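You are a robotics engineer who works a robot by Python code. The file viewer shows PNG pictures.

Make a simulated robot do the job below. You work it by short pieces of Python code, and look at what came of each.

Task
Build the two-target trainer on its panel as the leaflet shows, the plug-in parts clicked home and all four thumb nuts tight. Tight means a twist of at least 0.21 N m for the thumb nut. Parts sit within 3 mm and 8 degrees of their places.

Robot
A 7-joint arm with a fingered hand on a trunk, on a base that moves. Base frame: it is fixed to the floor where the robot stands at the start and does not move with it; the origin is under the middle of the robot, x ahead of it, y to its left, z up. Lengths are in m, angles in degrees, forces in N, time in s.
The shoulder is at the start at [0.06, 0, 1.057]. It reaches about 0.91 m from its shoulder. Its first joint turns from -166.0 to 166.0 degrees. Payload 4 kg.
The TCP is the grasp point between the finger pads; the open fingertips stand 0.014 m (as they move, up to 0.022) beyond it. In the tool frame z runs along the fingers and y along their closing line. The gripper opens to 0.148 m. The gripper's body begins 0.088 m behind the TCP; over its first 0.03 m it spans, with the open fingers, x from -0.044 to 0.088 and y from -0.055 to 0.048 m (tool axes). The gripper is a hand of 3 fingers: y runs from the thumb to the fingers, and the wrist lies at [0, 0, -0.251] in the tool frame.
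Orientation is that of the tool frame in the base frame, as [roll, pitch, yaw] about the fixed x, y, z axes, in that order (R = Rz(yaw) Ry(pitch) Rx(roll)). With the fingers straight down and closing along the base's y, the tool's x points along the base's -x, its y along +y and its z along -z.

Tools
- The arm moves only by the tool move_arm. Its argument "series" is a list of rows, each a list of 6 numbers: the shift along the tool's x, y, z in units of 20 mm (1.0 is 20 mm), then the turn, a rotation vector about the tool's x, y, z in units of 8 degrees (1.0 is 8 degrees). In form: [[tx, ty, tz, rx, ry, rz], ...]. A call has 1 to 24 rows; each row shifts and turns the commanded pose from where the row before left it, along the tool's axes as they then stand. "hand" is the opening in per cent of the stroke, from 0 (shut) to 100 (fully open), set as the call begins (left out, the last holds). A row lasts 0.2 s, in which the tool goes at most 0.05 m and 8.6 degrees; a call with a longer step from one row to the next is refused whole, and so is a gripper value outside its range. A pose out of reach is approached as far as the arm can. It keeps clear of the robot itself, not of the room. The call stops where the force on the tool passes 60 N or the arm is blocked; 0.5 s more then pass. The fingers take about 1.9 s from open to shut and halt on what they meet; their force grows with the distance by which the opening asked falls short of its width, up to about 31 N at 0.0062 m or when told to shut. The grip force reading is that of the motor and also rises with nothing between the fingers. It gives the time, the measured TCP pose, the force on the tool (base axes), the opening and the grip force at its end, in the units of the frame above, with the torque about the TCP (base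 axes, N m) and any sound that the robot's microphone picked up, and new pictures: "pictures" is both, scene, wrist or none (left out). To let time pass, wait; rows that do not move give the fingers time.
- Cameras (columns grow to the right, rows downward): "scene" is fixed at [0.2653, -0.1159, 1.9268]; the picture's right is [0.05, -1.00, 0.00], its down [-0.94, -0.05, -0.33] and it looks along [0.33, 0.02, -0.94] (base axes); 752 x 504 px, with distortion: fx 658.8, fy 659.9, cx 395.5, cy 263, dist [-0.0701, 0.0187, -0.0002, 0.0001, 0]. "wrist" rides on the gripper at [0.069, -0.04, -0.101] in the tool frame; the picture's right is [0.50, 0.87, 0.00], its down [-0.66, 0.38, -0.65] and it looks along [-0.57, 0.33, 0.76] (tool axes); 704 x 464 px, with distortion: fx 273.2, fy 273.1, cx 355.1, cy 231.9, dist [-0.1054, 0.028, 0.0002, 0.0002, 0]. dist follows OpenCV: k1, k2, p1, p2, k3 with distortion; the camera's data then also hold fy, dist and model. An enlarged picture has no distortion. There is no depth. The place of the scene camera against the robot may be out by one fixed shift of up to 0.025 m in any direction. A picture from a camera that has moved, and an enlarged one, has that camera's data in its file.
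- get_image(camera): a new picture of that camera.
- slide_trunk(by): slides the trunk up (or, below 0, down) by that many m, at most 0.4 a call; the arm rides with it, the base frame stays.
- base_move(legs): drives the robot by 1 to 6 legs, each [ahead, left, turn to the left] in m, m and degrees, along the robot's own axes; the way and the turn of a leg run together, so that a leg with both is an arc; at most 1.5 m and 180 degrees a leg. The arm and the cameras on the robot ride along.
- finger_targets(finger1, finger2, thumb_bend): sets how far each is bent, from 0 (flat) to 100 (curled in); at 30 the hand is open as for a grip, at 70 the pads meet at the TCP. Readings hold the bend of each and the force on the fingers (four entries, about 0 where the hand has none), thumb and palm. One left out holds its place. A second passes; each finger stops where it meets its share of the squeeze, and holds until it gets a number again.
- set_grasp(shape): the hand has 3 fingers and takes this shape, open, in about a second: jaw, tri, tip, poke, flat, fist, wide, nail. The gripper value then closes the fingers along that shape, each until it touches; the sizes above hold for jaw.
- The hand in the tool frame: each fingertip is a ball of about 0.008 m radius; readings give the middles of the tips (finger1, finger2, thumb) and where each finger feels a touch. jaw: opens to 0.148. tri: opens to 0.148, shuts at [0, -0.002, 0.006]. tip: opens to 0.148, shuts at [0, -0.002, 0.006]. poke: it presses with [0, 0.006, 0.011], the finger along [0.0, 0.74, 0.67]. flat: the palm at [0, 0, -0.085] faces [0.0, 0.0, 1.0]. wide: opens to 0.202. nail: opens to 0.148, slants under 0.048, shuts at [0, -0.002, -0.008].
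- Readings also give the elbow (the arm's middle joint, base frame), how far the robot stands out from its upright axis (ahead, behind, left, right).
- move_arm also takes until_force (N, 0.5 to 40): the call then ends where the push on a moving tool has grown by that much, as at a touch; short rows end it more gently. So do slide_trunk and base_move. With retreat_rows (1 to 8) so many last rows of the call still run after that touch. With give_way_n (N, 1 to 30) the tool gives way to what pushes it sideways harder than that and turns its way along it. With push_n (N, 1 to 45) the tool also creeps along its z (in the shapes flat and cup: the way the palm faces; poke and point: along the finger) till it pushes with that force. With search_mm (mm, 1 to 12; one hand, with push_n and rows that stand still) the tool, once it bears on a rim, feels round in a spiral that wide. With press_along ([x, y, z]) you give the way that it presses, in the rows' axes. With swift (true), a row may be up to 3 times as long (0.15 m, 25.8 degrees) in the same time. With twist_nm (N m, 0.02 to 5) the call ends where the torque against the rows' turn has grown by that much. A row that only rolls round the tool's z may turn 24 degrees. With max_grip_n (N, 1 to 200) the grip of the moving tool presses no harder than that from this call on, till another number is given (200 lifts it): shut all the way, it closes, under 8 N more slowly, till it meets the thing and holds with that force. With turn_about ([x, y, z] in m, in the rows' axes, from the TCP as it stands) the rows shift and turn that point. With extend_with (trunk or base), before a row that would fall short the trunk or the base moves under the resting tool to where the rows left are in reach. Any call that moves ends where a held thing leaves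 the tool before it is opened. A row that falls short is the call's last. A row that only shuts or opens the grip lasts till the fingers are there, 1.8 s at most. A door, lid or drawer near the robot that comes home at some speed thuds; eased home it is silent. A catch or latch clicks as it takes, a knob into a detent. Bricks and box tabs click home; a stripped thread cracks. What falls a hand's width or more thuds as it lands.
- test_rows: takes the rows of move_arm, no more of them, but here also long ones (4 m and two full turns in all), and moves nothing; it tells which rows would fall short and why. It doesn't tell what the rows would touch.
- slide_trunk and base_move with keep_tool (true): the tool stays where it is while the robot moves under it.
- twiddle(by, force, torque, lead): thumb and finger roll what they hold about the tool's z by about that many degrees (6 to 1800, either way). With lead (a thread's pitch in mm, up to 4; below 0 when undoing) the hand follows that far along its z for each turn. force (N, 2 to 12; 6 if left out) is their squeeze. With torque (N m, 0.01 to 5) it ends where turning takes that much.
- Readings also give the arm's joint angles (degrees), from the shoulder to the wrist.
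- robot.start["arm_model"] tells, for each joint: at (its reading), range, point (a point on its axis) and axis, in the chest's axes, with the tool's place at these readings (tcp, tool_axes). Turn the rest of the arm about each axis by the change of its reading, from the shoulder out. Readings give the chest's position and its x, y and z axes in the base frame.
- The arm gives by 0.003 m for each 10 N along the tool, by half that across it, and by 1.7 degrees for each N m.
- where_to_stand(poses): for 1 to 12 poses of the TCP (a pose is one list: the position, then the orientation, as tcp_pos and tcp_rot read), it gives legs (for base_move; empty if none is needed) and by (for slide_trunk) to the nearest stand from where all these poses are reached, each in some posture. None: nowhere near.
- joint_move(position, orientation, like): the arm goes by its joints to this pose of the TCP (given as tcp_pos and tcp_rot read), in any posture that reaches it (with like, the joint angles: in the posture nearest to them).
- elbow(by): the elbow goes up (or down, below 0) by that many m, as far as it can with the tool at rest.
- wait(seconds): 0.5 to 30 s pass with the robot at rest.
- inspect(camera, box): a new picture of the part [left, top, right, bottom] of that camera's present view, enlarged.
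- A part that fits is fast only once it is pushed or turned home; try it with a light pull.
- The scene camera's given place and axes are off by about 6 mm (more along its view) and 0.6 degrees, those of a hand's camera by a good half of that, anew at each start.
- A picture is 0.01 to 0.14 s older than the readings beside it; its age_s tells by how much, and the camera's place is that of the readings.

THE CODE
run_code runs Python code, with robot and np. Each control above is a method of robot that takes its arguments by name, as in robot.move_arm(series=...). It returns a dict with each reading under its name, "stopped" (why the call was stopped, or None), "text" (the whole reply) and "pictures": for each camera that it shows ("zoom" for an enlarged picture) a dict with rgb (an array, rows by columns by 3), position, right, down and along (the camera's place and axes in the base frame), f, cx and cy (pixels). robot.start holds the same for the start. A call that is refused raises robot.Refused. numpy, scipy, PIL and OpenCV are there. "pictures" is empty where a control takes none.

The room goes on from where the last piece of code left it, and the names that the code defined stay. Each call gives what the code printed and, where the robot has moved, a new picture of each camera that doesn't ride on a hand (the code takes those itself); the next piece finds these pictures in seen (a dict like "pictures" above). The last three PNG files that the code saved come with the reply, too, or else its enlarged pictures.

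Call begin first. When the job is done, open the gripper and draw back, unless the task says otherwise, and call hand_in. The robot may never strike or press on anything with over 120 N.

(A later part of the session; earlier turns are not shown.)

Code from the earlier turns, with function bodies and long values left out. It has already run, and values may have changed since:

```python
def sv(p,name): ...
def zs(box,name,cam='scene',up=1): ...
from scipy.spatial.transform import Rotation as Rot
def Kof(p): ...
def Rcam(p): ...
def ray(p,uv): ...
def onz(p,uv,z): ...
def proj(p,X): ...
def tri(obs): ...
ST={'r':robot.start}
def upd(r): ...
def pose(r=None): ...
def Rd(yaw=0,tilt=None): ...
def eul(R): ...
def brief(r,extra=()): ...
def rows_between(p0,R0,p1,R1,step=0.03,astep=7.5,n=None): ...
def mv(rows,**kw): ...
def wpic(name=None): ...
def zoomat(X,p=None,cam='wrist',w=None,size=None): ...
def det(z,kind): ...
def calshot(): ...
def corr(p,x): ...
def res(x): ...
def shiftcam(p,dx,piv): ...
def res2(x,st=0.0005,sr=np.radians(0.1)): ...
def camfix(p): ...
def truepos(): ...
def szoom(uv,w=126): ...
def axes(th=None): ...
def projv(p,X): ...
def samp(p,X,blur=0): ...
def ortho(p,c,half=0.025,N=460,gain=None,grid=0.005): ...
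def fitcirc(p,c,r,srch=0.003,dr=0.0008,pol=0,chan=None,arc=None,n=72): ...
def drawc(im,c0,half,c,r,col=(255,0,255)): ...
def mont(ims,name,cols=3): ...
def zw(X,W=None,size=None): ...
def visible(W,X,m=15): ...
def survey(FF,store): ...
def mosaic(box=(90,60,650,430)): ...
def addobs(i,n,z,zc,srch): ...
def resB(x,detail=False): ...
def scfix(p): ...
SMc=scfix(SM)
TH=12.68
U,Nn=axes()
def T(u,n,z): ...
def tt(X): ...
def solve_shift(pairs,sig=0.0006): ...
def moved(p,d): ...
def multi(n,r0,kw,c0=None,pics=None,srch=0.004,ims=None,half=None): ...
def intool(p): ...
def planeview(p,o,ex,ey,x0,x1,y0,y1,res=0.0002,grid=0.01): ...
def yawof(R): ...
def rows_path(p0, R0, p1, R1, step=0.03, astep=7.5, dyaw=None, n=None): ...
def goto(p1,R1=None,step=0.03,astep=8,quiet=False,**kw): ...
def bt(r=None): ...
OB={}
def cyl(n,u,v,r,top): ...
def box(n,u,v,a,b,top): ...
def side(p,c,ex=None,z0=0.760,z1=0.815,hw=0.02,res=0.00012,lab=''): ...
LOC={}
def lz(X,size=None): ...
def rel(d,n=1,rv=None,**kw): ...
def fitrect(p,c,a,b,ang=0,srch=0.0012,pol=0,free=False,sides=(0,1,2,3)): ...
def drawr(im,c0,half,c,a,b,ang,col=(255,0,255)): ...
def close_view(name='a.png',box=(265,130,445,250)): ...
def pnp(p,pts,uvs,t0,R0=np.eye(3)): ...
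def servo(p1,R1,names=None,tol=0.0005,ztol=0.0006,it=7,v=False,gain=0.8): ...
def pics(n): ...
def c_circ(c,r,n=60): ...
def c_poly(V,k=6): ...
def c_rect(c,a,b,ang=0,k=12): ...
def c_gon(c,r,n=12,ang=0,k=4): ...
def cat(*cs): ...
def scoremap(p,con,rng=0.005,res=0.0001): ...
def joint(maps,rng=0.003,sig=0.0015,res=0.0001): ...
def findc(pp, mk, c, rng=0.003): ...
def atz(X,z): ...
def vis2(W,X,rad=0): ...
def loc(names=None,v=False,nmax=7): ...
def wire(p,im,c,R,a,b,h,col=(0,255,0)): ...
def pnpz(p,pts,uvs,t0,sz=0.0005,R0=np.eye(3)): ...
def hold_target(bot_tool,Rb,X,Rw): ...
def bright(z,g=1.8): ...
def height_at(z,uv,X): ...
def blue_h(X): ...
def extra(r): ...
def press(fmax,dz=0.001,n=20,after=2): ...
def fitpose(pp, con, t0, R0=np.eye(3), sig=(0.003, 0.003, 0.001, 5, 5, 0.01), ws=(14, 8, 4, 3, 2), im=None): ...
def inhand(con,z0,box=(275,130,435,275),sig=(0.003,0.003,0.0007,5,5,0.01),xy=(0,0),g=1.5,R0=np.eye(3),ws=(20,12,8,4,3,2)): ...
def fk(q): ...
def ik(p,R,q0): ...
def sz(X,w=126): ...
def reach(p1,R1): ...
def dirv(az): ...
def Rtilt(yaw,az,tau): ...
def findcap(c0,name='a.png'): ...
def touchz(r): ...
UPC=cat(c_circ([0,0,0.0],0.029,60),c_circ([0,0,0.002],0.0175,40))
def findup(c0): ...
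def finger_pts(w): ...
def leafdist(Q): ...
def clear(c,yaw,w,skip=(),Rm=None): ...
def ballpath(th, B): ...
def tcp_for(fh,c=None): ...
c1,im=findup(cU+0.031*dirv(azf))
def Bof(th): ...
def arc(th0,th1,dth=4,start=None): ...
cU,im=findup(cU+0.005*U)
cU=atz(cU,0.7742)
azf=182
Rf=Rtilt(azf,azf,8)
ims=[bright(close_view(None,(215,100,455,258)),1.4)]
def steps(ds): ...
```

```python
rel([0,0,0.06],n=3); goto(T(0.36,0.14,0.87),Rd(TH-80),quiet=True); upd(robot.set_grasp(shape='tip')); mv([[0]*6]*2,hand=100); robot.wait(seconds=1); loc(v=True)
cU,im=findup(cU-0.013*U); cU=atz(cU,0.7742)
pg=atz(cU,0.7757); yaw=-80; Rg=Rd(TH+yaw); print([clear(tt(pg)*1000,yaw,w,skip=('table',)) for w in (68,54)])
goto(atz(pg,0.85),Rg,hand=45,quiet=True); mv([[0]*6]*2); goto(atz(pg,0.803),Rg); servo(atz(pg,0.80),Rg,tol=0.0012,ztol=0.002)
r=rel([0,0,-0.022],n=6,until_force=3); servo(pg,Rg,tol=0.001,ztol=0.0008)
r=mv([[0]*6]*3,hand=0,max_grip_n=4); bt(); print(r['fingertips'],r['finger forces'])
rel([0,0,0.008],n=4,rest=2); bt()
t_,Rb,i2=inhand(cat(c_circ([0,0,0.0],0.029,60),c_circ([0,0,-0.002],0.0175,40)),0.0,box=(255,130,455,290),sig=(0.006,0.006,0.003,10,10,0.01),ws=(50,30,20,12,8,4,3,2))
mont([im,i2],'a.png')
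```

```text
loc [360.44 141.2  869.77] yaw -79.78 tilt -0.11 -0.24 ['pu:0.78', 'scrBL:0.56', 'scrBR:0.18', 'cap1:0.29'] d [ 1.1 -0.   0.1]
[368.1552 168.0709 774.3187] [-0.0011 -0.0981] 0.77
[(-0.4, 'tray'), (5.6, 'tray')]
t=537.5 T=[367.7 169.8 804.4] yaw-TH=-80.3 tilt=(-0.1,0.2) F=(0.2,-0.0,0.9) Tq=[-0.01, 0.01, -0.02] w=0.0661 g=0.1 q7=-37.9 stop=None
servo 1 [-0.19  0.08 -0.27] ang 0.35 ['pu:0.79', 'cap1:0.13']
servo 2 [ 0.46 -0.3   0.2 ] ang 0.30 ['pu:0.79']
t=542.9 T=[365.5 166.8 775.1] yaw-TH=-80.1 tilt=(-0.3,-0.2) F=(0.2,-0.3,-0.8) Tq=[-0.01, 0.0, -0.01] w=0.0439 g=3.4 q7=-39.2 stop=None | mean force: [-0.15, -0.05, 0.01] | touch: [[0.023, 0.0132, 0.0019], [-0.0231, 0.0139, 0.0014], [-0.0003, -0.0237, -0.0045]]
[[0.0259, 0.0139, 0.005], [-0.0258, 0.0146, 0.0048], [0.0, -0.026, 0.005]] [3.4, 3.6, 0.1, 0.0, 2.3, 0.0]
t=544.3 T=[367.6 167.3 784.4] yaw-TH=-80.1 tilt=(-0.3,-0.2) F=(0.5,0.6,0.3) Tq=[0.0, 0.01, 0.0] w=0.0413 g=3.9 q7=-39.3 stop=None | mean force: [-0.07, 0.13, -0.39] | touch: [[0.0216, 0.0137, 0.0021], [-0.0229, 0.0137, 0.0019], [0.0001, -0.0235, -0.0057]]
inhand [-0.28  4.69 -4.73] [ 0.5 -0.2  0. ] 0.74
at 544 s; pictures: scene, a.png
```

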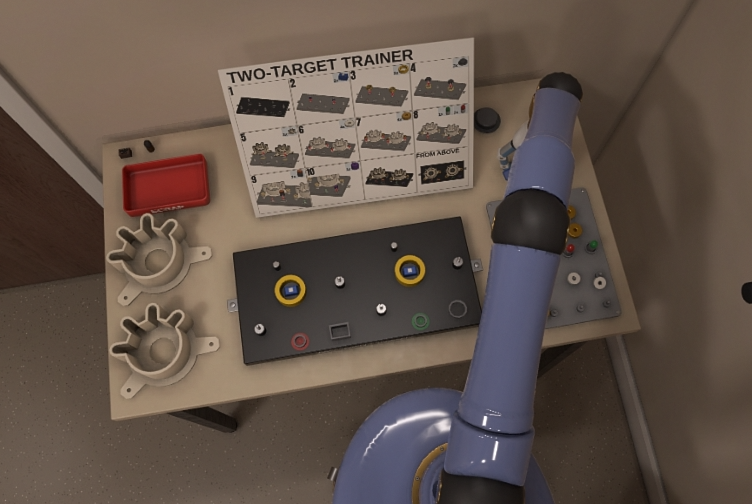

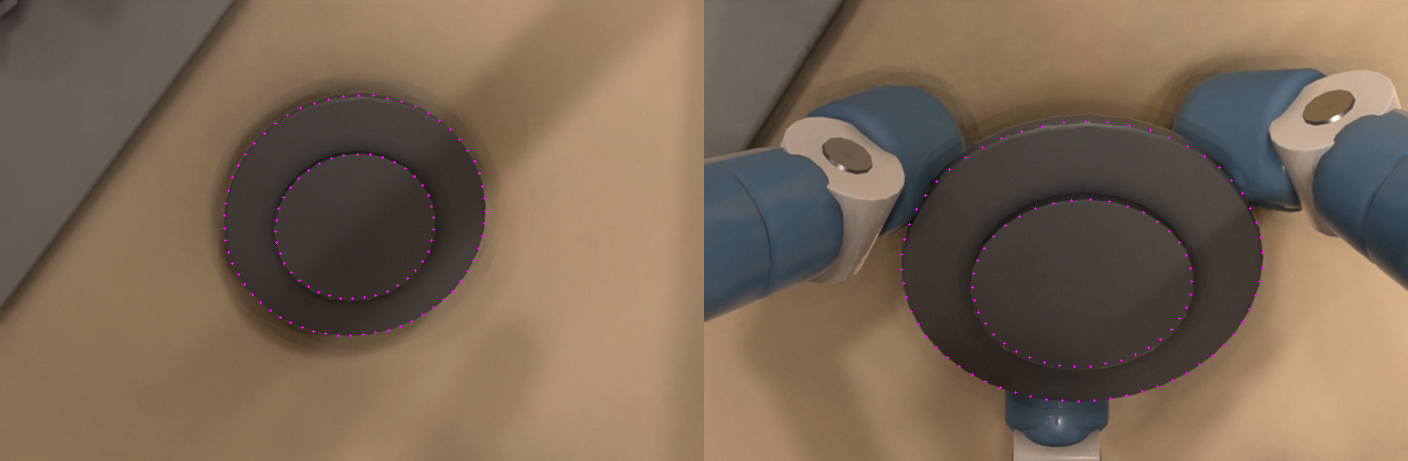

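```python
print([clear(np.array(c),-80,w,skip=('table',)) for c,w in (((310,156,797),46),((290,142,797),46),((270,128,797),46),((244,111,797),46),((244,111,776),46),((244,111,776),64),((244,111,810),64))])
goto(T(0.33,0.165,0.797),step=0.01,quiet=True); goto(T(0.29,0.143,0.798),step=0.008,quiet=True); goto(T(0.268,0.127,0.798),step=0.008,quiet=True); goto(T(0.244,0.111,0.792),step=0.008)
servo(T(0.244,0.111,0.786),Rg,tol=0.0012,ztol=0.002)
r=rel([0,0,-0.014],n=10,until_force=2); bt(); rel([0,0,0.001])
mv([[0]*6]*2,hand=44); rel([0,0,0.06],n=4); goto(T(0.24,0.10,0.87),Rd(TH-80),hand=100); robot.wait(seconds=1); loc(v=True)
cU,im=findup(T(0.243,0.115,0.7742)); cU=atz(cU,0.7742); sv(im,'a.png')
def fork(b=62.6):
    mv([[0]*6]*2,hand=21)
    for k in range(10):
        r=upd(robot.finger_targets(finger1=b,finger2=b,thumb_bend=100))
        if r['bend'][2]>96: break
    print(r['fingertips'],r['bend'])
fork()
print(tt(onz(SMc,np.array((913,393))*2.5,0.780))*1000,tt(onz(SMc,np.array((640,435))*2.5,0.780))*1000)
```

```text
[(1.9, 'leaflet'), (5.4, 'leaflet'), (17.1, 'tray'), (20.5, 'panel'), (6.8, 'tray'), (9.1, 'tray'), (28.1, 'panel')]
t=549.8 T=[245.1 107.9 793.1] yaw-TH=-80.1 tilt=(-0.3,-0.2) F=(0.3,0.0,0.0) Tq=[0.0, -0.01, 0.01] w=0.0427 g=4.0 q7=-31.7 stop=None | touch: [[0.0222, 0.0147, 0.0013], [-0.0223, 0.0141, 0.0018], [-0.0006, -0.0238, -0.0049]]
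servo 1 [ 0.7   0.66 -1.63] ang 0.25 ['nest1:0.60', 'w1:0.38', 'nest:0.57', 'cap1:0.20']
t=553.0 T=[242.5 111.  774.6] yaw-TH=-80.0 tilt=(-0.1,0.2) F=(-0.2,-0.3,-0.4) Tq=[0.0, -0.03, 0.0] w=0.0427 g=4.6 q7=-31.6 stop=None | touch: [[0.0216, 0.0142, 0.0022], [-0.0221, 0.0137, 0.0016], [0.0002, -0.024, -0.0051]]
t=557.2 T=[240.6  99.7 869.5] yaw-TH=-80.0 tilt=(0.3,-0.4) F=(0.2,-0.7,0.0) Tq=[0.0, 0.01, 0.04] w=0.1181 g=0.0 q7=-29.8 stop=None
loc [242.81 101.14 868.66] yaw -80.07 tilt 0.09 -0.48 ['scrBL:0.33', 'nest1:0.42', 'w1:0.85', 'nest:0.16', 'pu:0.72', 'w3:0.82'] d [ 1.3 -1.2  0.8]
[242.2204 119.4155 774.7257] [ 0.4895 -0.3138] 0.86
[[0.0201, 0.0114, 0.0052], [-0.0196, 0.0118, 0.0059], [-0.0004, 0.0276, -0.0369]] [62.0, 62.0, 100.0]
[221.5062  91.8686 780.    ] [  6.1954  93.1301 780.    ]
at 566 s; pictures: scene, a.png
```

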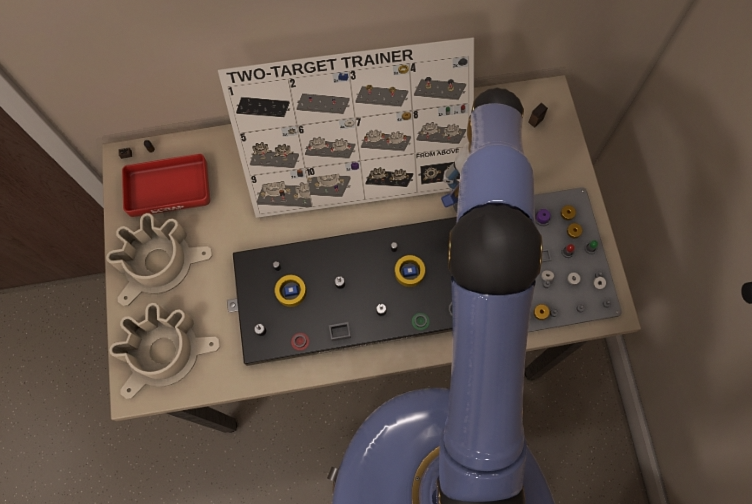

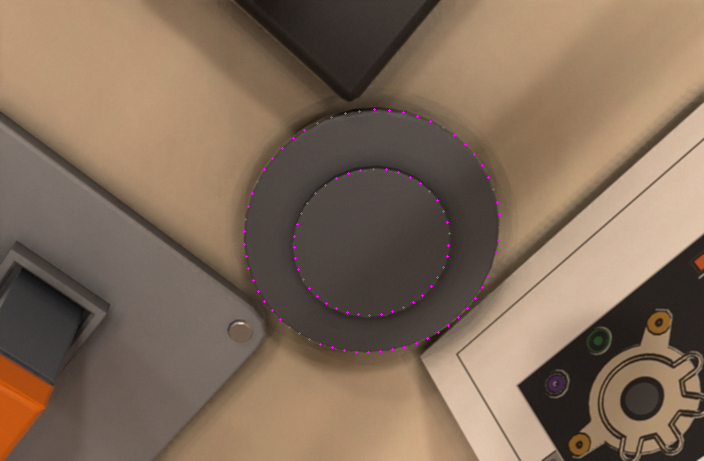

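```python
OB['panel']=('b',8,-11.5,213.5,104.5,780.1)
im=ortho(SMc,T(-0.30,0.03,0.761),0.2,N=1000,grid=0.01); sv(im,'a.png')
```

```text
at 566 s; pictures: a.png
```

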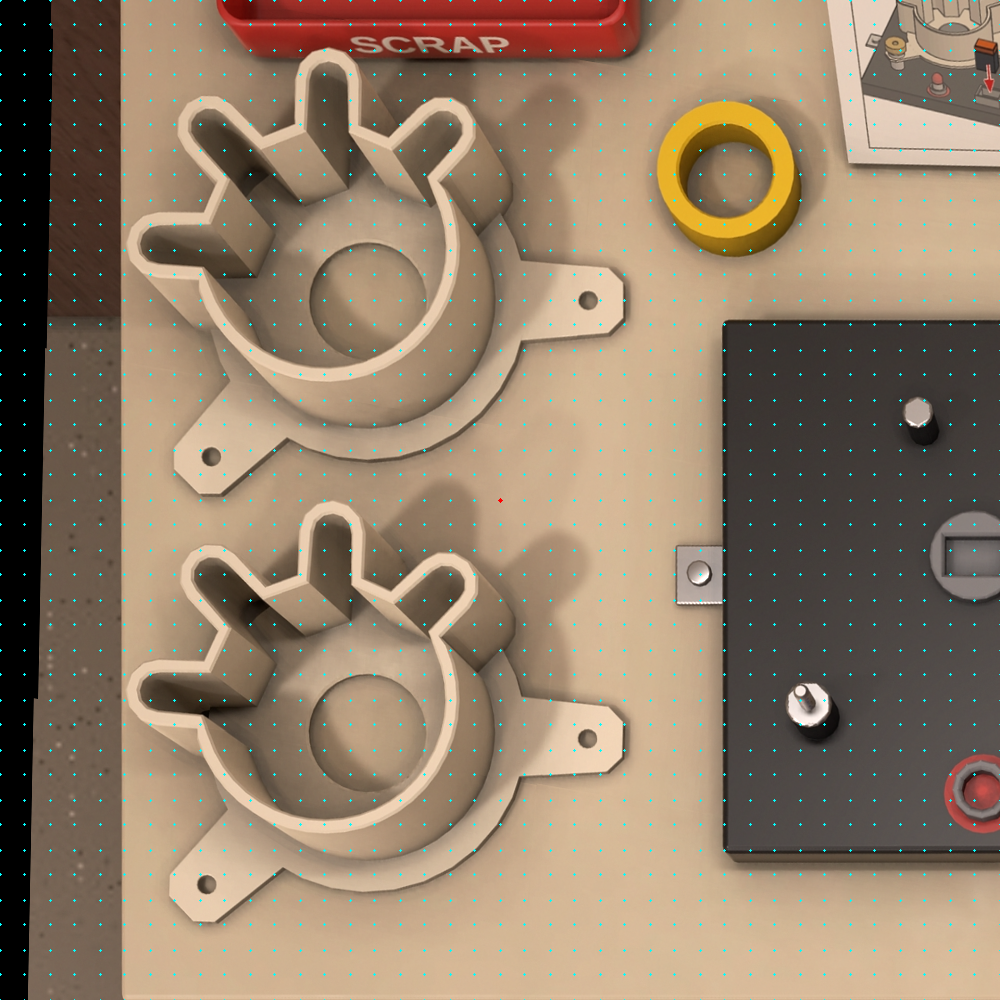

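```python
for n,v in (('hF',109.2),('hN',-63.2)):
    cyl(n,-352.8,v,52,808); cyl(n+'b',-352.8,v,64,762); box(n+'l',-272,v,46,30,762)
    for k,a in enumerate((45,90,135,180)): cyl(f'{n}{k}',-352.8+68*np.cos(np.radians(a)),v+68*np.sin(np.radians(a)),14,808)
box('lugL',-217,0,24,24,764); box('lugR',233,0,24,24,764); box('scrap',-325,255,165,100,795)
upd(robot.set_grasp(shape='tip')); mv([[0]*6]*2,hand=44)
pg=atz(cU,0.7757)-0.002*Nn
print([(y,clear(tt(pg)*1000,y,65,skip=('table',))) for y in range(-100,-60,5)])
yaw=max(range(-100,-60,5),key=lambda y:clear(tt(pg)*1000,y,65,skip=('table',))); Rg=Rd(TH+yaw)
goto(atz(pg,0.85),Rg,quiet=True); goto(atz(pg,0.803),Rg); servo(atz(pg,0.80),Rg,tol=0.0012,ztol=0.002)
r=rel([0,0,-0.022],n=6,until_force=3); servo(pg,Rg,tol=0.001,ztol=0.0008)
r=mv([[0]*6]*3,hand=0,max_grip_n=4); bt(); print(r['fingertips'],r['finger forces'])
rel([0,0,0.008],n=4,rest=2); bt()
UPT=cat(c_circ([0,0,0.0],0.029,60),c_circ([0,0,-0.002],0.0175,40))
t_,Rb,i2=inhand(UPT,-0.003,box=(255,130,455,290),sig=(0.006,0.006,0.003,10,10,0.01),ws=(50,30,20,12,8,4,3,2)); sv(i2,'a.png')
```

```text
[(-100, (3.5, 'panel')), (-95, (6.5, 'leaflet')), (-90, (9.4, 'leaflet')), (-85, (11.0, 'leaflet')), (-80, (7.7, 'leaflet')), (-75, (4.4, 'leaflet')), (-70, (1.1, 'leaflet')), (-65, (-2.1, 'leaflet'))]
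t=570.3 T=[241.1 117.3 804.9] yaw-TH=-84.9 tilt=(0.1,0.3) F=(0.5,0.1,-0.5) Tq=[0.02, 0.01, -0.01] w=0.0647 g=0.1 q7=-26.1 stop=None
servo 1 [-0.33 -0.48 -0.86] ang 0.08 ['scrBL:0.25', 'nest1:0.56', 'w1:0.68', 'nest:0.41', 'w3:0.41', 'cap1:0.14']
servo 1 [ 0.84 -0.18 -0.79] ang 0.10 ['scrBL:0.26', 'nest1:0.52', 'nest:0.50', 'cap1:0.12']
t=575.0 T=[240.8 117.5 777.2] yaw-TH=-84.9 tilt=(0.0,-0.2) F=(-0.1,-0.3,-0.1) Tq=[0.03, 0.0, 0.0] w=0.0447 g=4.2 q7=-26.2 stop=None | mean force: [0.05, 0.08, 0.12] | touch: [[0.0231, 0.0142, 0.0033], [-0.0224, 0.0144, 0.0036], [0.0001, -0.0252, -0.0004]]
[[0.0267, 0.0152, 0.0053], [-0.0258, 0.0141, 0.0051], [0.0, -0.0288, 0.0061]] [2.9, 3.0, 0.0, 0.1, 2.4, 0.0]
t=576.3 T=[240.5 115.6 781.4] yaw-TH=-84.9 tilt=(0.0,-0.2) F=(-0.2,-0.2,0.6) Tq=[0.01, -0.05, -0.03] w=0.0442 g=4.4 q7=-26.2 stop=None | mean force: [-0.21, 0.27, -0.34] | touch: [[0.0236, 0.0135, 0.0031], [-0.0211, 0.0133, 0.0029], [-0.0003, -0.0244, -0.0001]]
inhand [ 0.91  4.01 -3.42] [-5.8  0.4 -0. ] 0.78
at 576 s; pictures: scene, a.png
```

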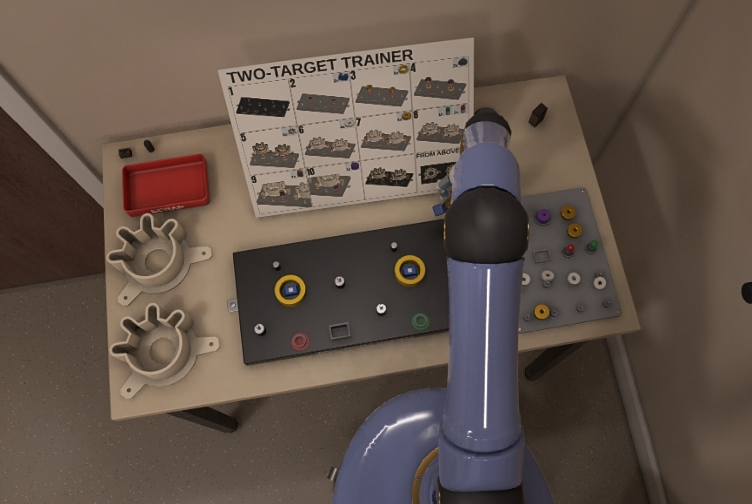

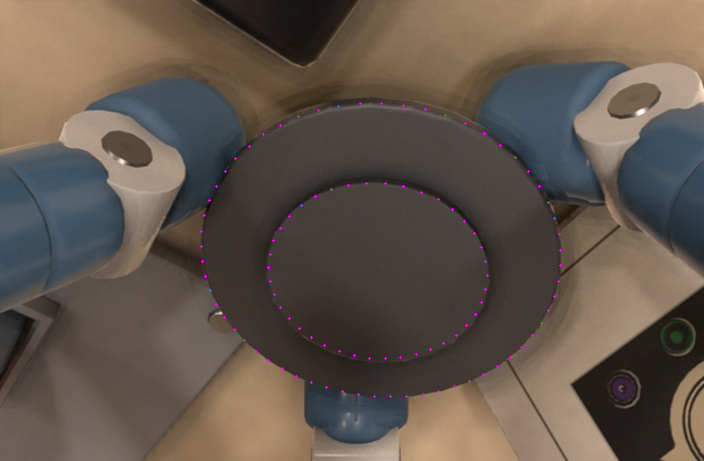

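```python
best=max((clear(np.array([u,v,776.]),y,64,skip=('table',)),u,v,y) for u in (-243,-247,-251) for v in (50,55) for y in range(-90,-30,5)); print(best)
_,u_,v_,yaw=best; Rg2=Rd(TH+yaw)
goto(T(0.24,0.115,0.826),step=0.01,quiet=True); goto(T(0.17,0.085,0.828),step=0.015,quiet=True); goto(T(-0.17,0.08,0.828),Rg2,step=0.02); goto(T(u_/1000,v_/1000,0.83),step=0.015); goto(T(u_/1000,v_/1000,0.812),step=0.01)
servo(T(u_/1000,v_/1000,0.805),Rg2,tol=0.0012,ztol=0.002); sv(LOC['W'],'b.png')
r=rel([0,0,-0.02],n=4); r=rel([0,0,-0.012],n=8,until_force=2); bt(); rel([0,0,0.001])
mv([[0]*6]*2,hand=43); rel([0,0,0.07],n=4); goto(T(-0.24,0.05,0.87),Rd(TH-60),hand=80); robot.wait(seconds=1); loc(v=True)
cU,im=findup(T(u_/1000-0.002,v_/1000+0.003,0.7742)); cU=atz(cU,0.7742); sv(im,'a.png')
fork()
print(tt(onz(SMc,np.array((367,481))*2.5,0.780))*1000,tt(onz(SMc,np.array((391,741))*2.5,0.780))*1000)
```

```text
((4.3, 'lugL'), -251, 55, -50)
t=583.6 T=[-170.7   79.1  830.5] yaw-TH=-50.0 tilt=(-0.6,0.2) F=(-0.1,-0.1,-0.4) Tq=[0.01, -0.01, -0.02] w=0.0441 g=3.9 q7=-9.3 stop=None | touch: [[0.0236, 0.0153, 0.0029], [-0.0212, 0.0137, 0.0032], [-0.0006, -0.0243, -0.0011]]
t=585.1 T=[-251.9   54.   828.2] yaw-TH=-50.1 tilt=(-0.3,0.1) F=(-0.2,-0.4,0.4) Tq=[0.01, 0.02, -0.01] w=0.0441 g=4.3 q7=-0.9 stop=None | touch: [[0.0228, 0.0138, 0.003], [-0.0209, 0.0141, 0.0035], [0.0, -0.024, -0.0024]]
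t=586.0 T=[-250.    56.   812.7] yaw-TH=-50.1 tilt=(-0.5,0.1) F=(-0.6,1.1,-0.1) Tq=[0.0, -0.02, 0.01] w=0.0446 g=3.8 q7=-1.1 stop=None | touch: [[0.0217, 0.0142, 0.0029], [-0.0209, 0.014, 0.0028], [0.0, -0.0241, -0.0019]]
servo 1 [-0.78 -0.13 -1.75] ang 0.11 ['ringL:0.63', 'blueL:0.60']
t=589.8 T=[-252.6   54.4  774.5] yaw-TH=-50.1 tilt=(0.0,0.1) F=(-0.4,-0.6,-0.4) Tq=[0.0, 0.01, 0.0] w=0.0448 g=3.4 q7=-1.7 stop=None | touch: [[0.022, 0.0141, 0.0036], [-0.0202, 0.0127, 0.0025], [0.0005, -0.024, -0.002]]
t=593.8 T=[-239.5   47.6  871.3] yaw-TH=-60.1 tilt=(0.1,-0.3) F=(0.2,-1.4,0.4) Tq=[-0.02, 0.02, 0.02] w=0.1078 g=0.0 q7=6.7 stop=None
loc [-238.86   48.08  869.76] yaw -59.99 tilt 0.15 -0.41 ['st1:0.57', 'sp1:0.56', 'pinL:0.71', 'ringL:0.23', 'sockR:0.75', 'red:0.66', 'rect:0.44'] d [ 0.1  0.7 -0.9]
[-254.6817   59.4415  774.2594] [-0.4418 -0.0735] 0.95
[[0.0197, 0.0113, 0.0057], [-0.0202, 0.011, 0.006], [-0.0002, 0.0281, -0.0359]] [62.0, 62.0, 100.0]
[-205.2217   91.1168  780.    ] [-206.468  -111.6228  780.    ]
at 603 s; pictures: scene, b.png, a.png
```

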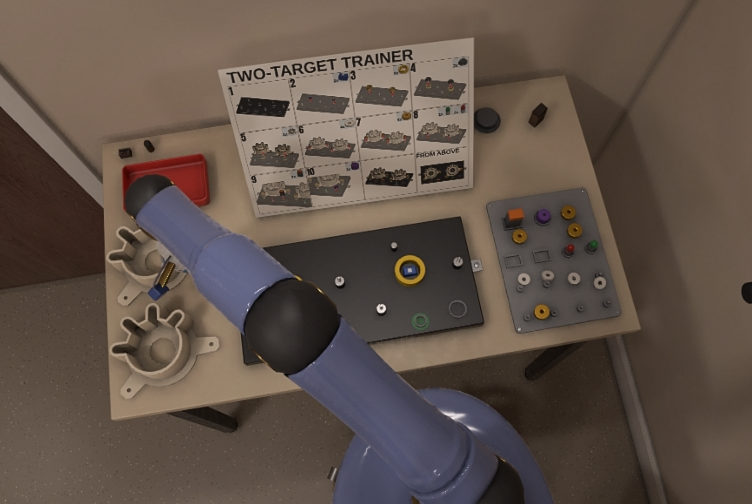

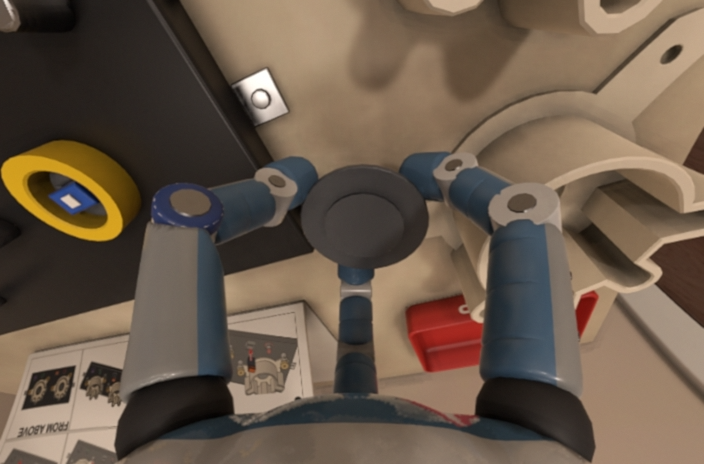

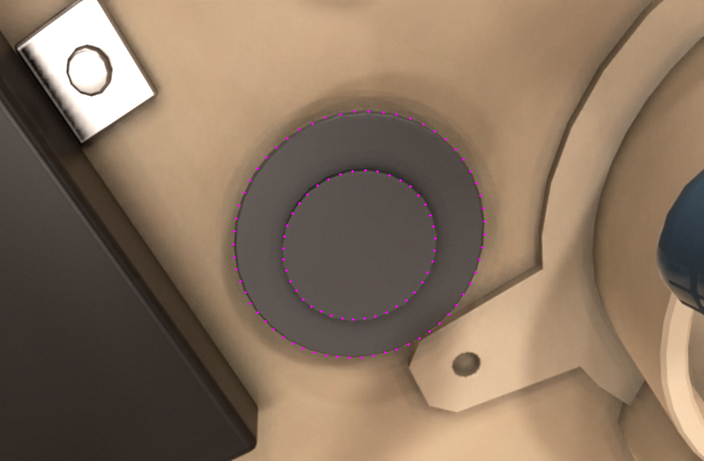

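```python
rr=0.0228; zb=0.0071
azf=-32; Rf=Rtilt(azf,azf,0.01)
print([clear(tt(tcp_for(fh))*1000,0,(30,30,0),Rm=Rf,skip=('table',)) for fh in ((-36,50),(-36,15),(-20,15),(-8,15))])
goto(tcp_for((-36,80)),Rf,quiet=True); goto(tcp_for((-37,34)),Rf,step=0.015); servo(tcp_for((-36.5,29)),Rf,tol=0.001,ztol=0.002)
r=rel([0,0,-0.014],n=4,until_force=3); bt()
r=rel(0.025*dirv(azf),n=10,until_force=2); bt(); rel(-0.003*dirv(azf)); rel([0,0,0.04],n=3); loc(v=True)
cU,im=findup(cU+0.02*dirv(azf)); cU=atz(cU,0.7742); sv(im,'a.png')
```

```text
[(12.4, 'hF'), (1.9, 'hFl'), (4.1, 'hFl'), (8.4, 'hFl')]
t=605.3 T=[-276.5   72.4  796.4] yaw-TH=-32.0 tilt=(-0.2,-0.3) F=(0.4,0.3,-0.4) Tq=[0.02, 0.01, 0.03] w=0.0363 g=0.0 q7=-16.8 stop=None
servo 3 [ 0.81  0.58 -0.19] ang 0.18 ['pinL:0.61']
t=609.0 T=[-277.4   70.7  781.1] yaw-TH=-32.0 tilt=(-0.2,-0.2) F=(0.7,0.1,0.4) Tq=[0.03, 0.0, -0.02] w=0.0372 g=0.6 q7=-16.5 stop=None | touch: [-, -, [0.0052, 0.0328, -0.0343]]
t=611.5 T=[-255.8   58.2  779.5] yaw-TH=-32.0 tilt=(-0.2,-0.1) F=(0.3,0.8,0.2) Tq=[0.0, -0.01, 0.03] w=0.0361 g=0.1 q7=-17.1 stop=None
loc [-257.99   59.14  820.52] yaw -32.03 tilt -0.16 0.06 ['pinL:0.71', 'ringL:0.36', 'blueL:0.63'] d [-0.8  1.  -0.3]
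[-238.298    47.658   774.1867] [-0.492  -0.3466] 0.91
at 613 s; pictures: scene, a.png
```

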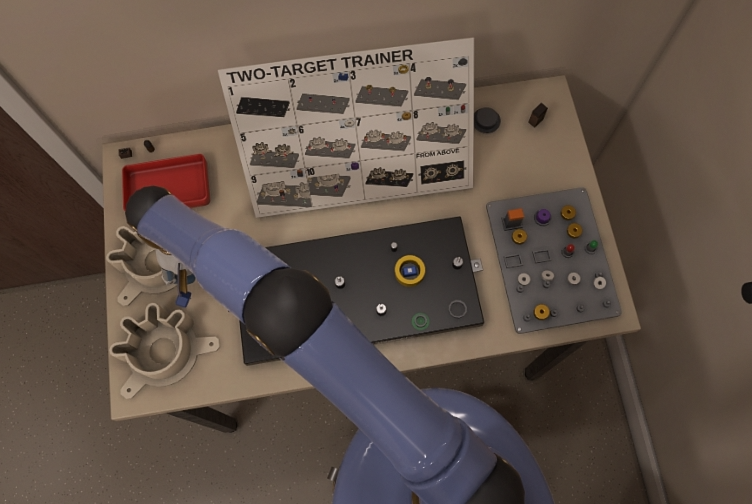

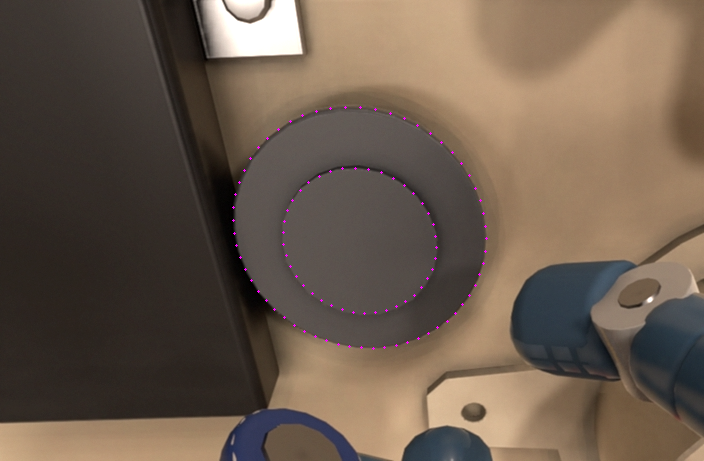

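```python
azf=0; Rf=Rtilt(0,0,0.01); WALL=T(-0.206,0.0477,0.758)
def wallpath(th,B):
    a=np.radians(th); M=np.array([[np.cos(a),np.sin(a)],[-np.sin(a),np.cos(a)]])
    pts=np.array([[21,-14],[22,-12.5],[29,0],[29,2.5],[17.5,4.5],[-29,2.5]])@M.T
    h=-pts[:,1].min()
    if th<=80: f=-pts[:5,0].max()
    else:
        # wall's top edge bears on the spigot face
        nrm=M@np.array([0,1.]); f=-(4.5-nrm[1]*(22-h))/nrm[0]; f=min(f,-pts[:4,0].max())
    return np.array([f,h])+M@np.array(B)
def Bof(th): s=min(1,th/14); return (-30+7.5*s,-4.3-3.4*s)
for th in (0,5,10,14,20,30,45,60,75,90,105,120,135): fh=wallpath(th,Bof(th)); print(th,fh.round(1),clear(tt(tcp_for(fh,WALL))*1000,0,(30,30,0),Rm=Rf,skip=('table','panel')))
goto(tcp_for((-68,50),WALL),Rf,quiet=True); goto(tcp_for((-68,30),WALL),Rf,step=0.015); servo(tcp_for((-68,26),WALL),Rf,tol=0.001,ztol=0.002)
r=rel([0,0,-0.013],n=4,until_force=3); r=rel([0,0,-0.007],n=7,until_force=1.5); bt(); rel([0,0,0.0015])
def ballpos():
    p,R=loc(v=True); b=p+R@np.array([0,0.5*rr,zb])-WALL; print('ball',round(b@dirv(azf)*1000,1),round(b[2]*1000,1),'lat',round(b@dirv(azf+90)*1000,1)); return np.array([b@dirv(azf),b[2]])*1000
b=ballpos(); ims=[bright(close_view(None,(215,100,455,258)),1.4)]
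steps([(1.2,0)]*7); bt(); b=ballpos(); ims.append(bright(close_view(None,(215,100,455,258)),1.4))
mont(ims,'a.png',cols=2)
```

```text
0 [-59.    9.7] (5.4, 'hN0')
5 [-56.8  12.7] (8.3, 'hN0')
10 [-54.4  15.1] (11.2, 'hN0')
14 [-52.4  16.6] (13.5, 'hN0')
20 [-51.9  20.8] (16.1, 'hN0')
30 [-49.7  27.2] (21.1, 'hN0')
45 [-43.6  35.2] (29.9, 'hN0')
60 [-34.6  40.9] (31.0, 'lugL')
75 [-23.2  47.8] (35.5, 'lugL')
90 [-12.2  51.5] (39.1, 'lugL')
105 [-4.5 52.4] (39.9, 'lugL')
120 [ 1.9 49.7] (34.2, 'pinL')
135 [ 4.4 43.6] (28.5, 'pinL')
t=615.0 T=[-261.3   47.7  794.1] yaw-TH=-0.2 tilt=(-0.2,-0.1) F=(-0.6,-0.9,1.0) Tq=[-0.02, -0.02, -0.04] w=0.0357 g=0.1 q7=-43.4 stop=None
servo 2 [-0.39  0.14  0.02] ang 0.49 []
t=619.1 T=[-263.2   49.   775.6] yaw-TH=-0.2 tilt=(0.3,-0.2) F=(-0.8,-0.5,1.0) Tq=[0.06, 0.01, -0.03] w=0.0363 g=0.1 q7=-43.0 stop=stopped in row 7: the force on the tool changed by as much as was asked; the commanded pose now lies on the row's line, as far along as the tool got | touch: [-, [-0.0172, 0.012, 0.0144], -] | stopped in row 7: the force on the tool changed by as much as was asked; the commanded pose now lies on the row's line, as far along as the tool got
loc [-263.43   49.1   775.03] yaw -0.26 tilt 0.41 -0.24 [] d [0. 0. 0.]
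ball -68.8 9.8 lat 1.4
t=621.4 T=[-255.6   47.6  777. ] yaw-TH=-0.2 tilt=(0.5,-0.1) F=(0.1,0.4,-0.8) Tq=[0.0, -0.02, -0.01] w=0.0361 g=0.0 q7=-43.4 stop=None
loc [-254.67   48.52  775.98] yaw -0.23 tilt 0.31 -0.17 [] d [0. 0. 0.]
ball -60.0 10.8 lat 0.8
at 621 s; pictures: scene, a.png
```

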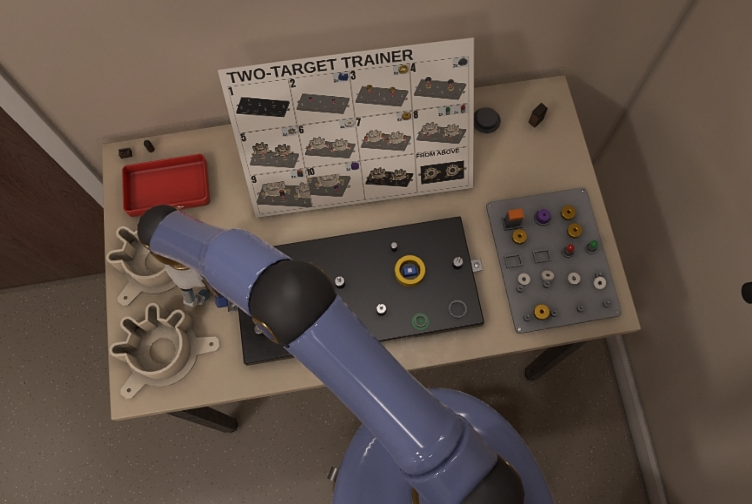

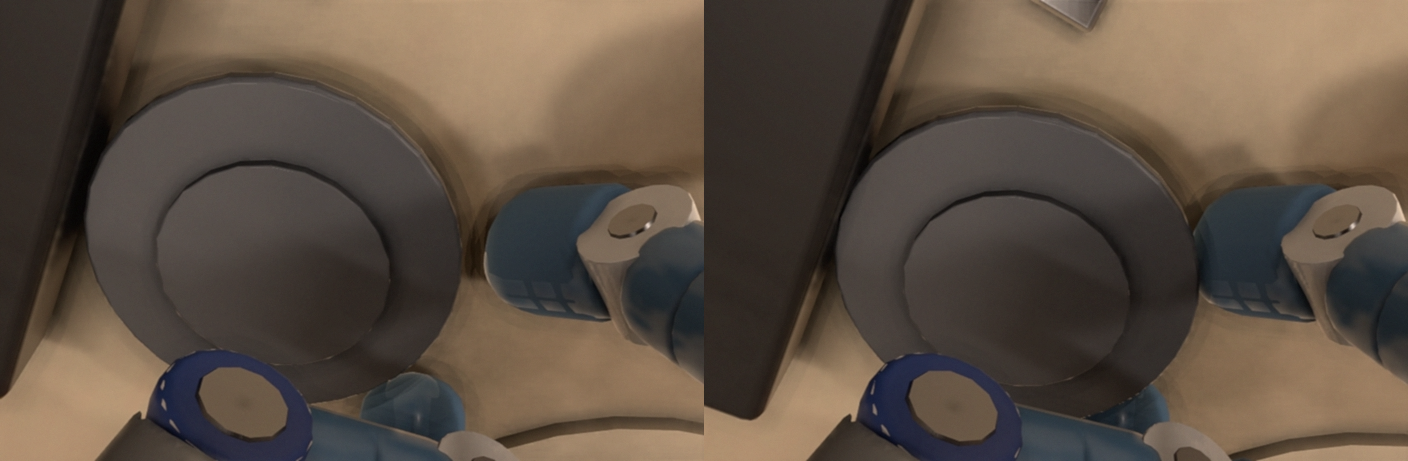

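```python
TR={'t':T(-0.235,0.0477,0.7742),'R':np.eye(3)}
def track(dth=0):
    W=wpic(); z=camfix(robot.inspect(camera='wrist',box=[215,100,455,258])['pictures']['zoom']); im=bright(z,1.4)
    Rk=Rot.from_rotvec(Nn*np.radians(dth)).as_matrix(); piv=WALL+[0,0,0.01]
    t,R,q=fitpose([z],UPC,piv+Rk@(TR['t']-piv),Rk@TR['R'],sig=(0.004,0.004,0.004,10,10,0.01),ws=(30,20,14,8,4,3,2),im=im); TR.update(t=t,R=R)
    p,Rr=pose(); b=p+Rr@np.array([0,0.5*rr,zb])-WALL; bc=R.T@(b+WALL-t)
    print('cap',((tt(t)-tt(WALL))*1000).round(1),'tilt',np.degrees([np.arctan2(R[:,2]@U,R[2,2]),np.arcsin(R[:,2]@Nn)]).round(1),round(q,2),'ball',round(b@U*1000,1),round(b[2]*1000,1),'incap',round(bc@U*1000,1),round(bc[2]*1000,1),ST['r']['finger forces'],ST['r']['stopped'])
    return im
ims=[track()]
steps([(1.0,0)]*4); bt(); ims.append(track(2))
steps([(1.0,0.3)]*3); bt(); ims.append(track(3))
mont(ims,'a.png',cols=2)
```

```text
cap [-30.4   1.5  15.4] tilt [ 2.8 -2.6] 0.64 ball -60.9 11.8 incap -30.3 -5.1 [0.4, 0.1, 0.0, 0.1, 0.0, 0.0] None
t=622.7 T=[-250.8   47.4  778. ] yaw-TH=-0.2 tilt=(0.5,-0.1) F=(0.7,0.5,-0.2) Tq=[-0.03, 0.01, 0.02] w=0.0364 g=0.4 q7=-43.7 stop=None
cap [-29.9   0.2  17.4] tilt [ 8.8 -3.6] 0.54 ball -56.1 12.8 incap -25.2 -8.5 [0.1, 0.2, 0.1, 0.1, 0.0, 0.0] None
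t=623.8 T=[-248.4   48.6  778.3] yaw-TH=-0.2 tilt=(0.3,-0.2) F=(-0.3,0.2,0.9) Tq=[-0.01, -0.02, 0.0] w=0.0363 g=1.0 q7=-43.9 stop=None | touch: [[0.0165, 0.0083, 0.0033], [-0.0165, 0.0084, 0.0029], -]
cap [-29.6   0.4  19.6] tilt [11.7 -1.8] 0.59 ball -53.7 13.1 incap -22.4 -11.2 [0.6, 0.4, 0.0, 0.1, 0.0, 0.1] None
at 624 s; pictures: scene, a.png
```

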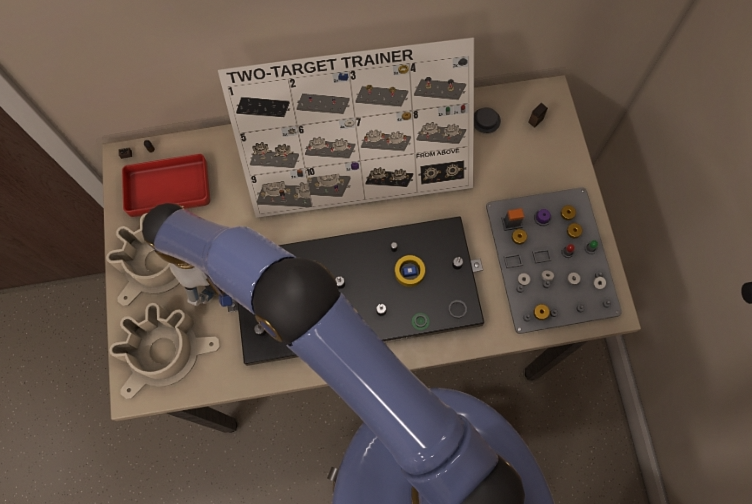

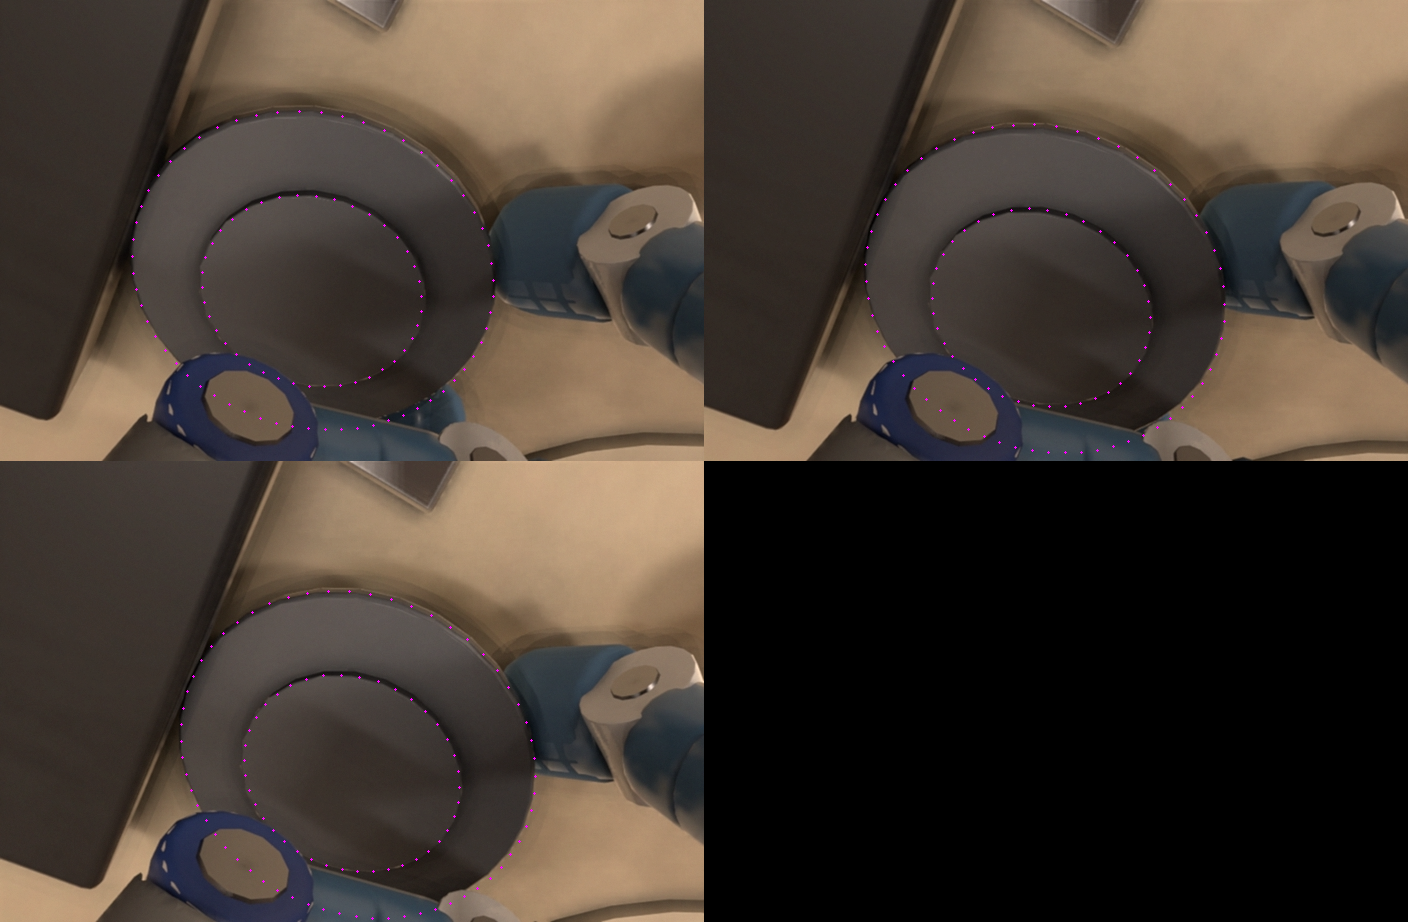

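```python
def follow(a,b,n=5,extra_=(0,0)):
    P=[wallpath(th,Bof(th)) for th in np.linspace(a,b,n+1)]
    return steps([q-p+np.array(extra_)/n for p,q in zip(P[:-1],P[1:])])
ims=[]
follow(14,28,extra_=(0,1.5)); ims.append(track(15))
follow(28,44); ims.append(track(16))
follow(44,60); ims.append(track(16))
mont(ims,'a.png',cols=2)
```

```text
cap [-29.5   1.1  19.4] tilt [12.2 -2. ] 0.58 ball -54.1 12.6 incap -22.7 -11.8 [0.8, 0.3, 0.0, 0.0, 0.1, 0.0] stopped in row 2: the held thing left the tool; the commanded pose is now the measured one
cap [-28.    1.1  25.1] tilt [21.9  1.2] 0.64 ball -48.0 22.6 incap -17.6 -9.8 [1.4, 1.6, 0.0, 0.1, 0.1, 0.0] None
cap [-24.1   0.9  25. ] tilt [38.2  2.9] 0.68 ball -39.3 28.4 incap -13.9 -6.8 [2.7, 3.3, 0.0, 0.0, 0.0, 0.0] None
at 627 s; pictures: scene, a.png
```

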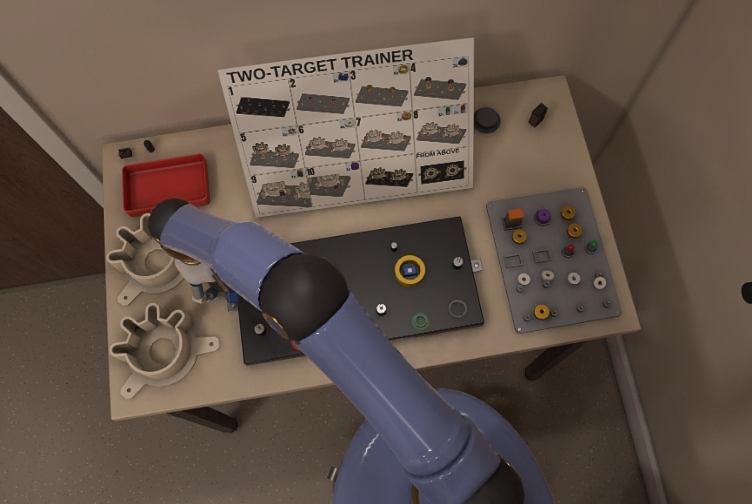

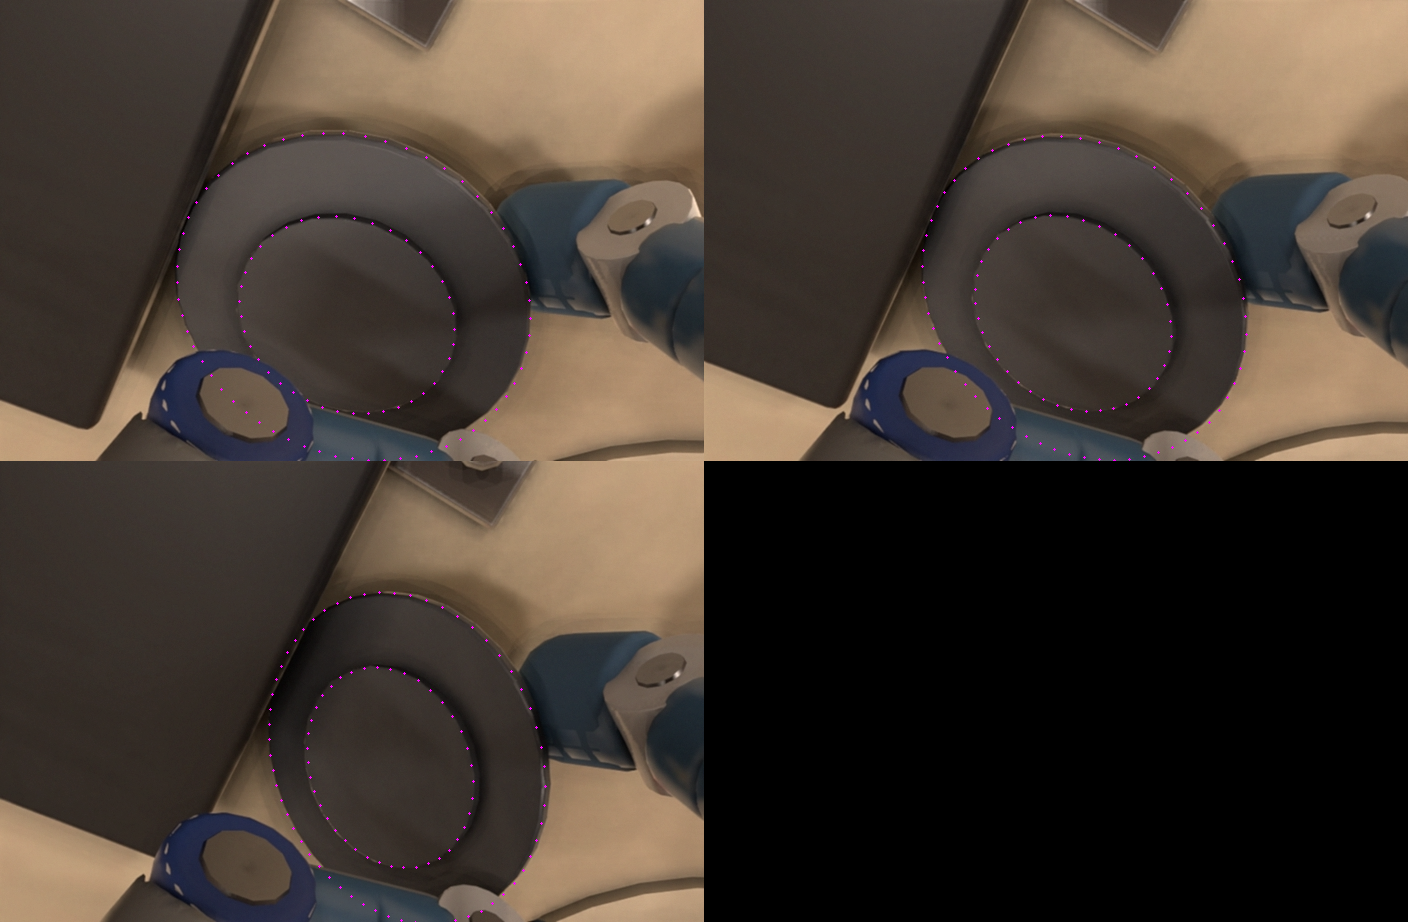

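```python
def ballnow():
    p,Rr=pose(); b=p+Rr@np.array([0,0.5*rr,zb])-WALL; return np.array([b@U,b[2]])*1000
def toward(th,inw=1.5):
    tg=wallpath(th,np.array(Bof(th))+[inw,0])
    for k in range(4):
        d=tg-ballnow()
        if np.linalg.norm(d)<1.6: break
        n=max(1,int(np.linalg.norm(d)/2)); r=steps([d/n]*n)
        if not r['stopped']: break
        if 'force' in r['stopped']: print('force stop'); break
ims=[]
for th,d in ((50,12),(62,12),(74,12),(86,12)):
    toward(th); ims.append(track(d))
mont(ims,'a.png',cols=2)
```

```text
cap [-20.6   0.3  24.9] tilt [48.2  1.2] 0.73 ball -37.6 35.6 incap -19.3 -5.6 [0.3, 1.0, 0.0, 0.0, 0.0, 0.1] None
cap [-14.6   2.1  28. ] tilt [63.   1.2] 0.64 ball -33.2 39.6 incap -18.8 -11.4 [0.7, 0.6, 0.1, 0.1, 0.0, 0.0] None
cap [-10.3   2.   30.8] tilt [75.1 -5.5] 0.46 ball -23.1 46.0 incap -17.0 -8.4 [2.2, 1.9, 0.1, 0.0, 0.1, 0.1] None
cap [-6.6  0.9 33.2] tilt [81.3 -6. ] 0.42 ball -14.5 49.6 incap -15.5 -5.3 [1.7, 2.2, 0.1, 0.1, 0.0, 0.0] None
at 633 s; pictures: scene, a.png
```

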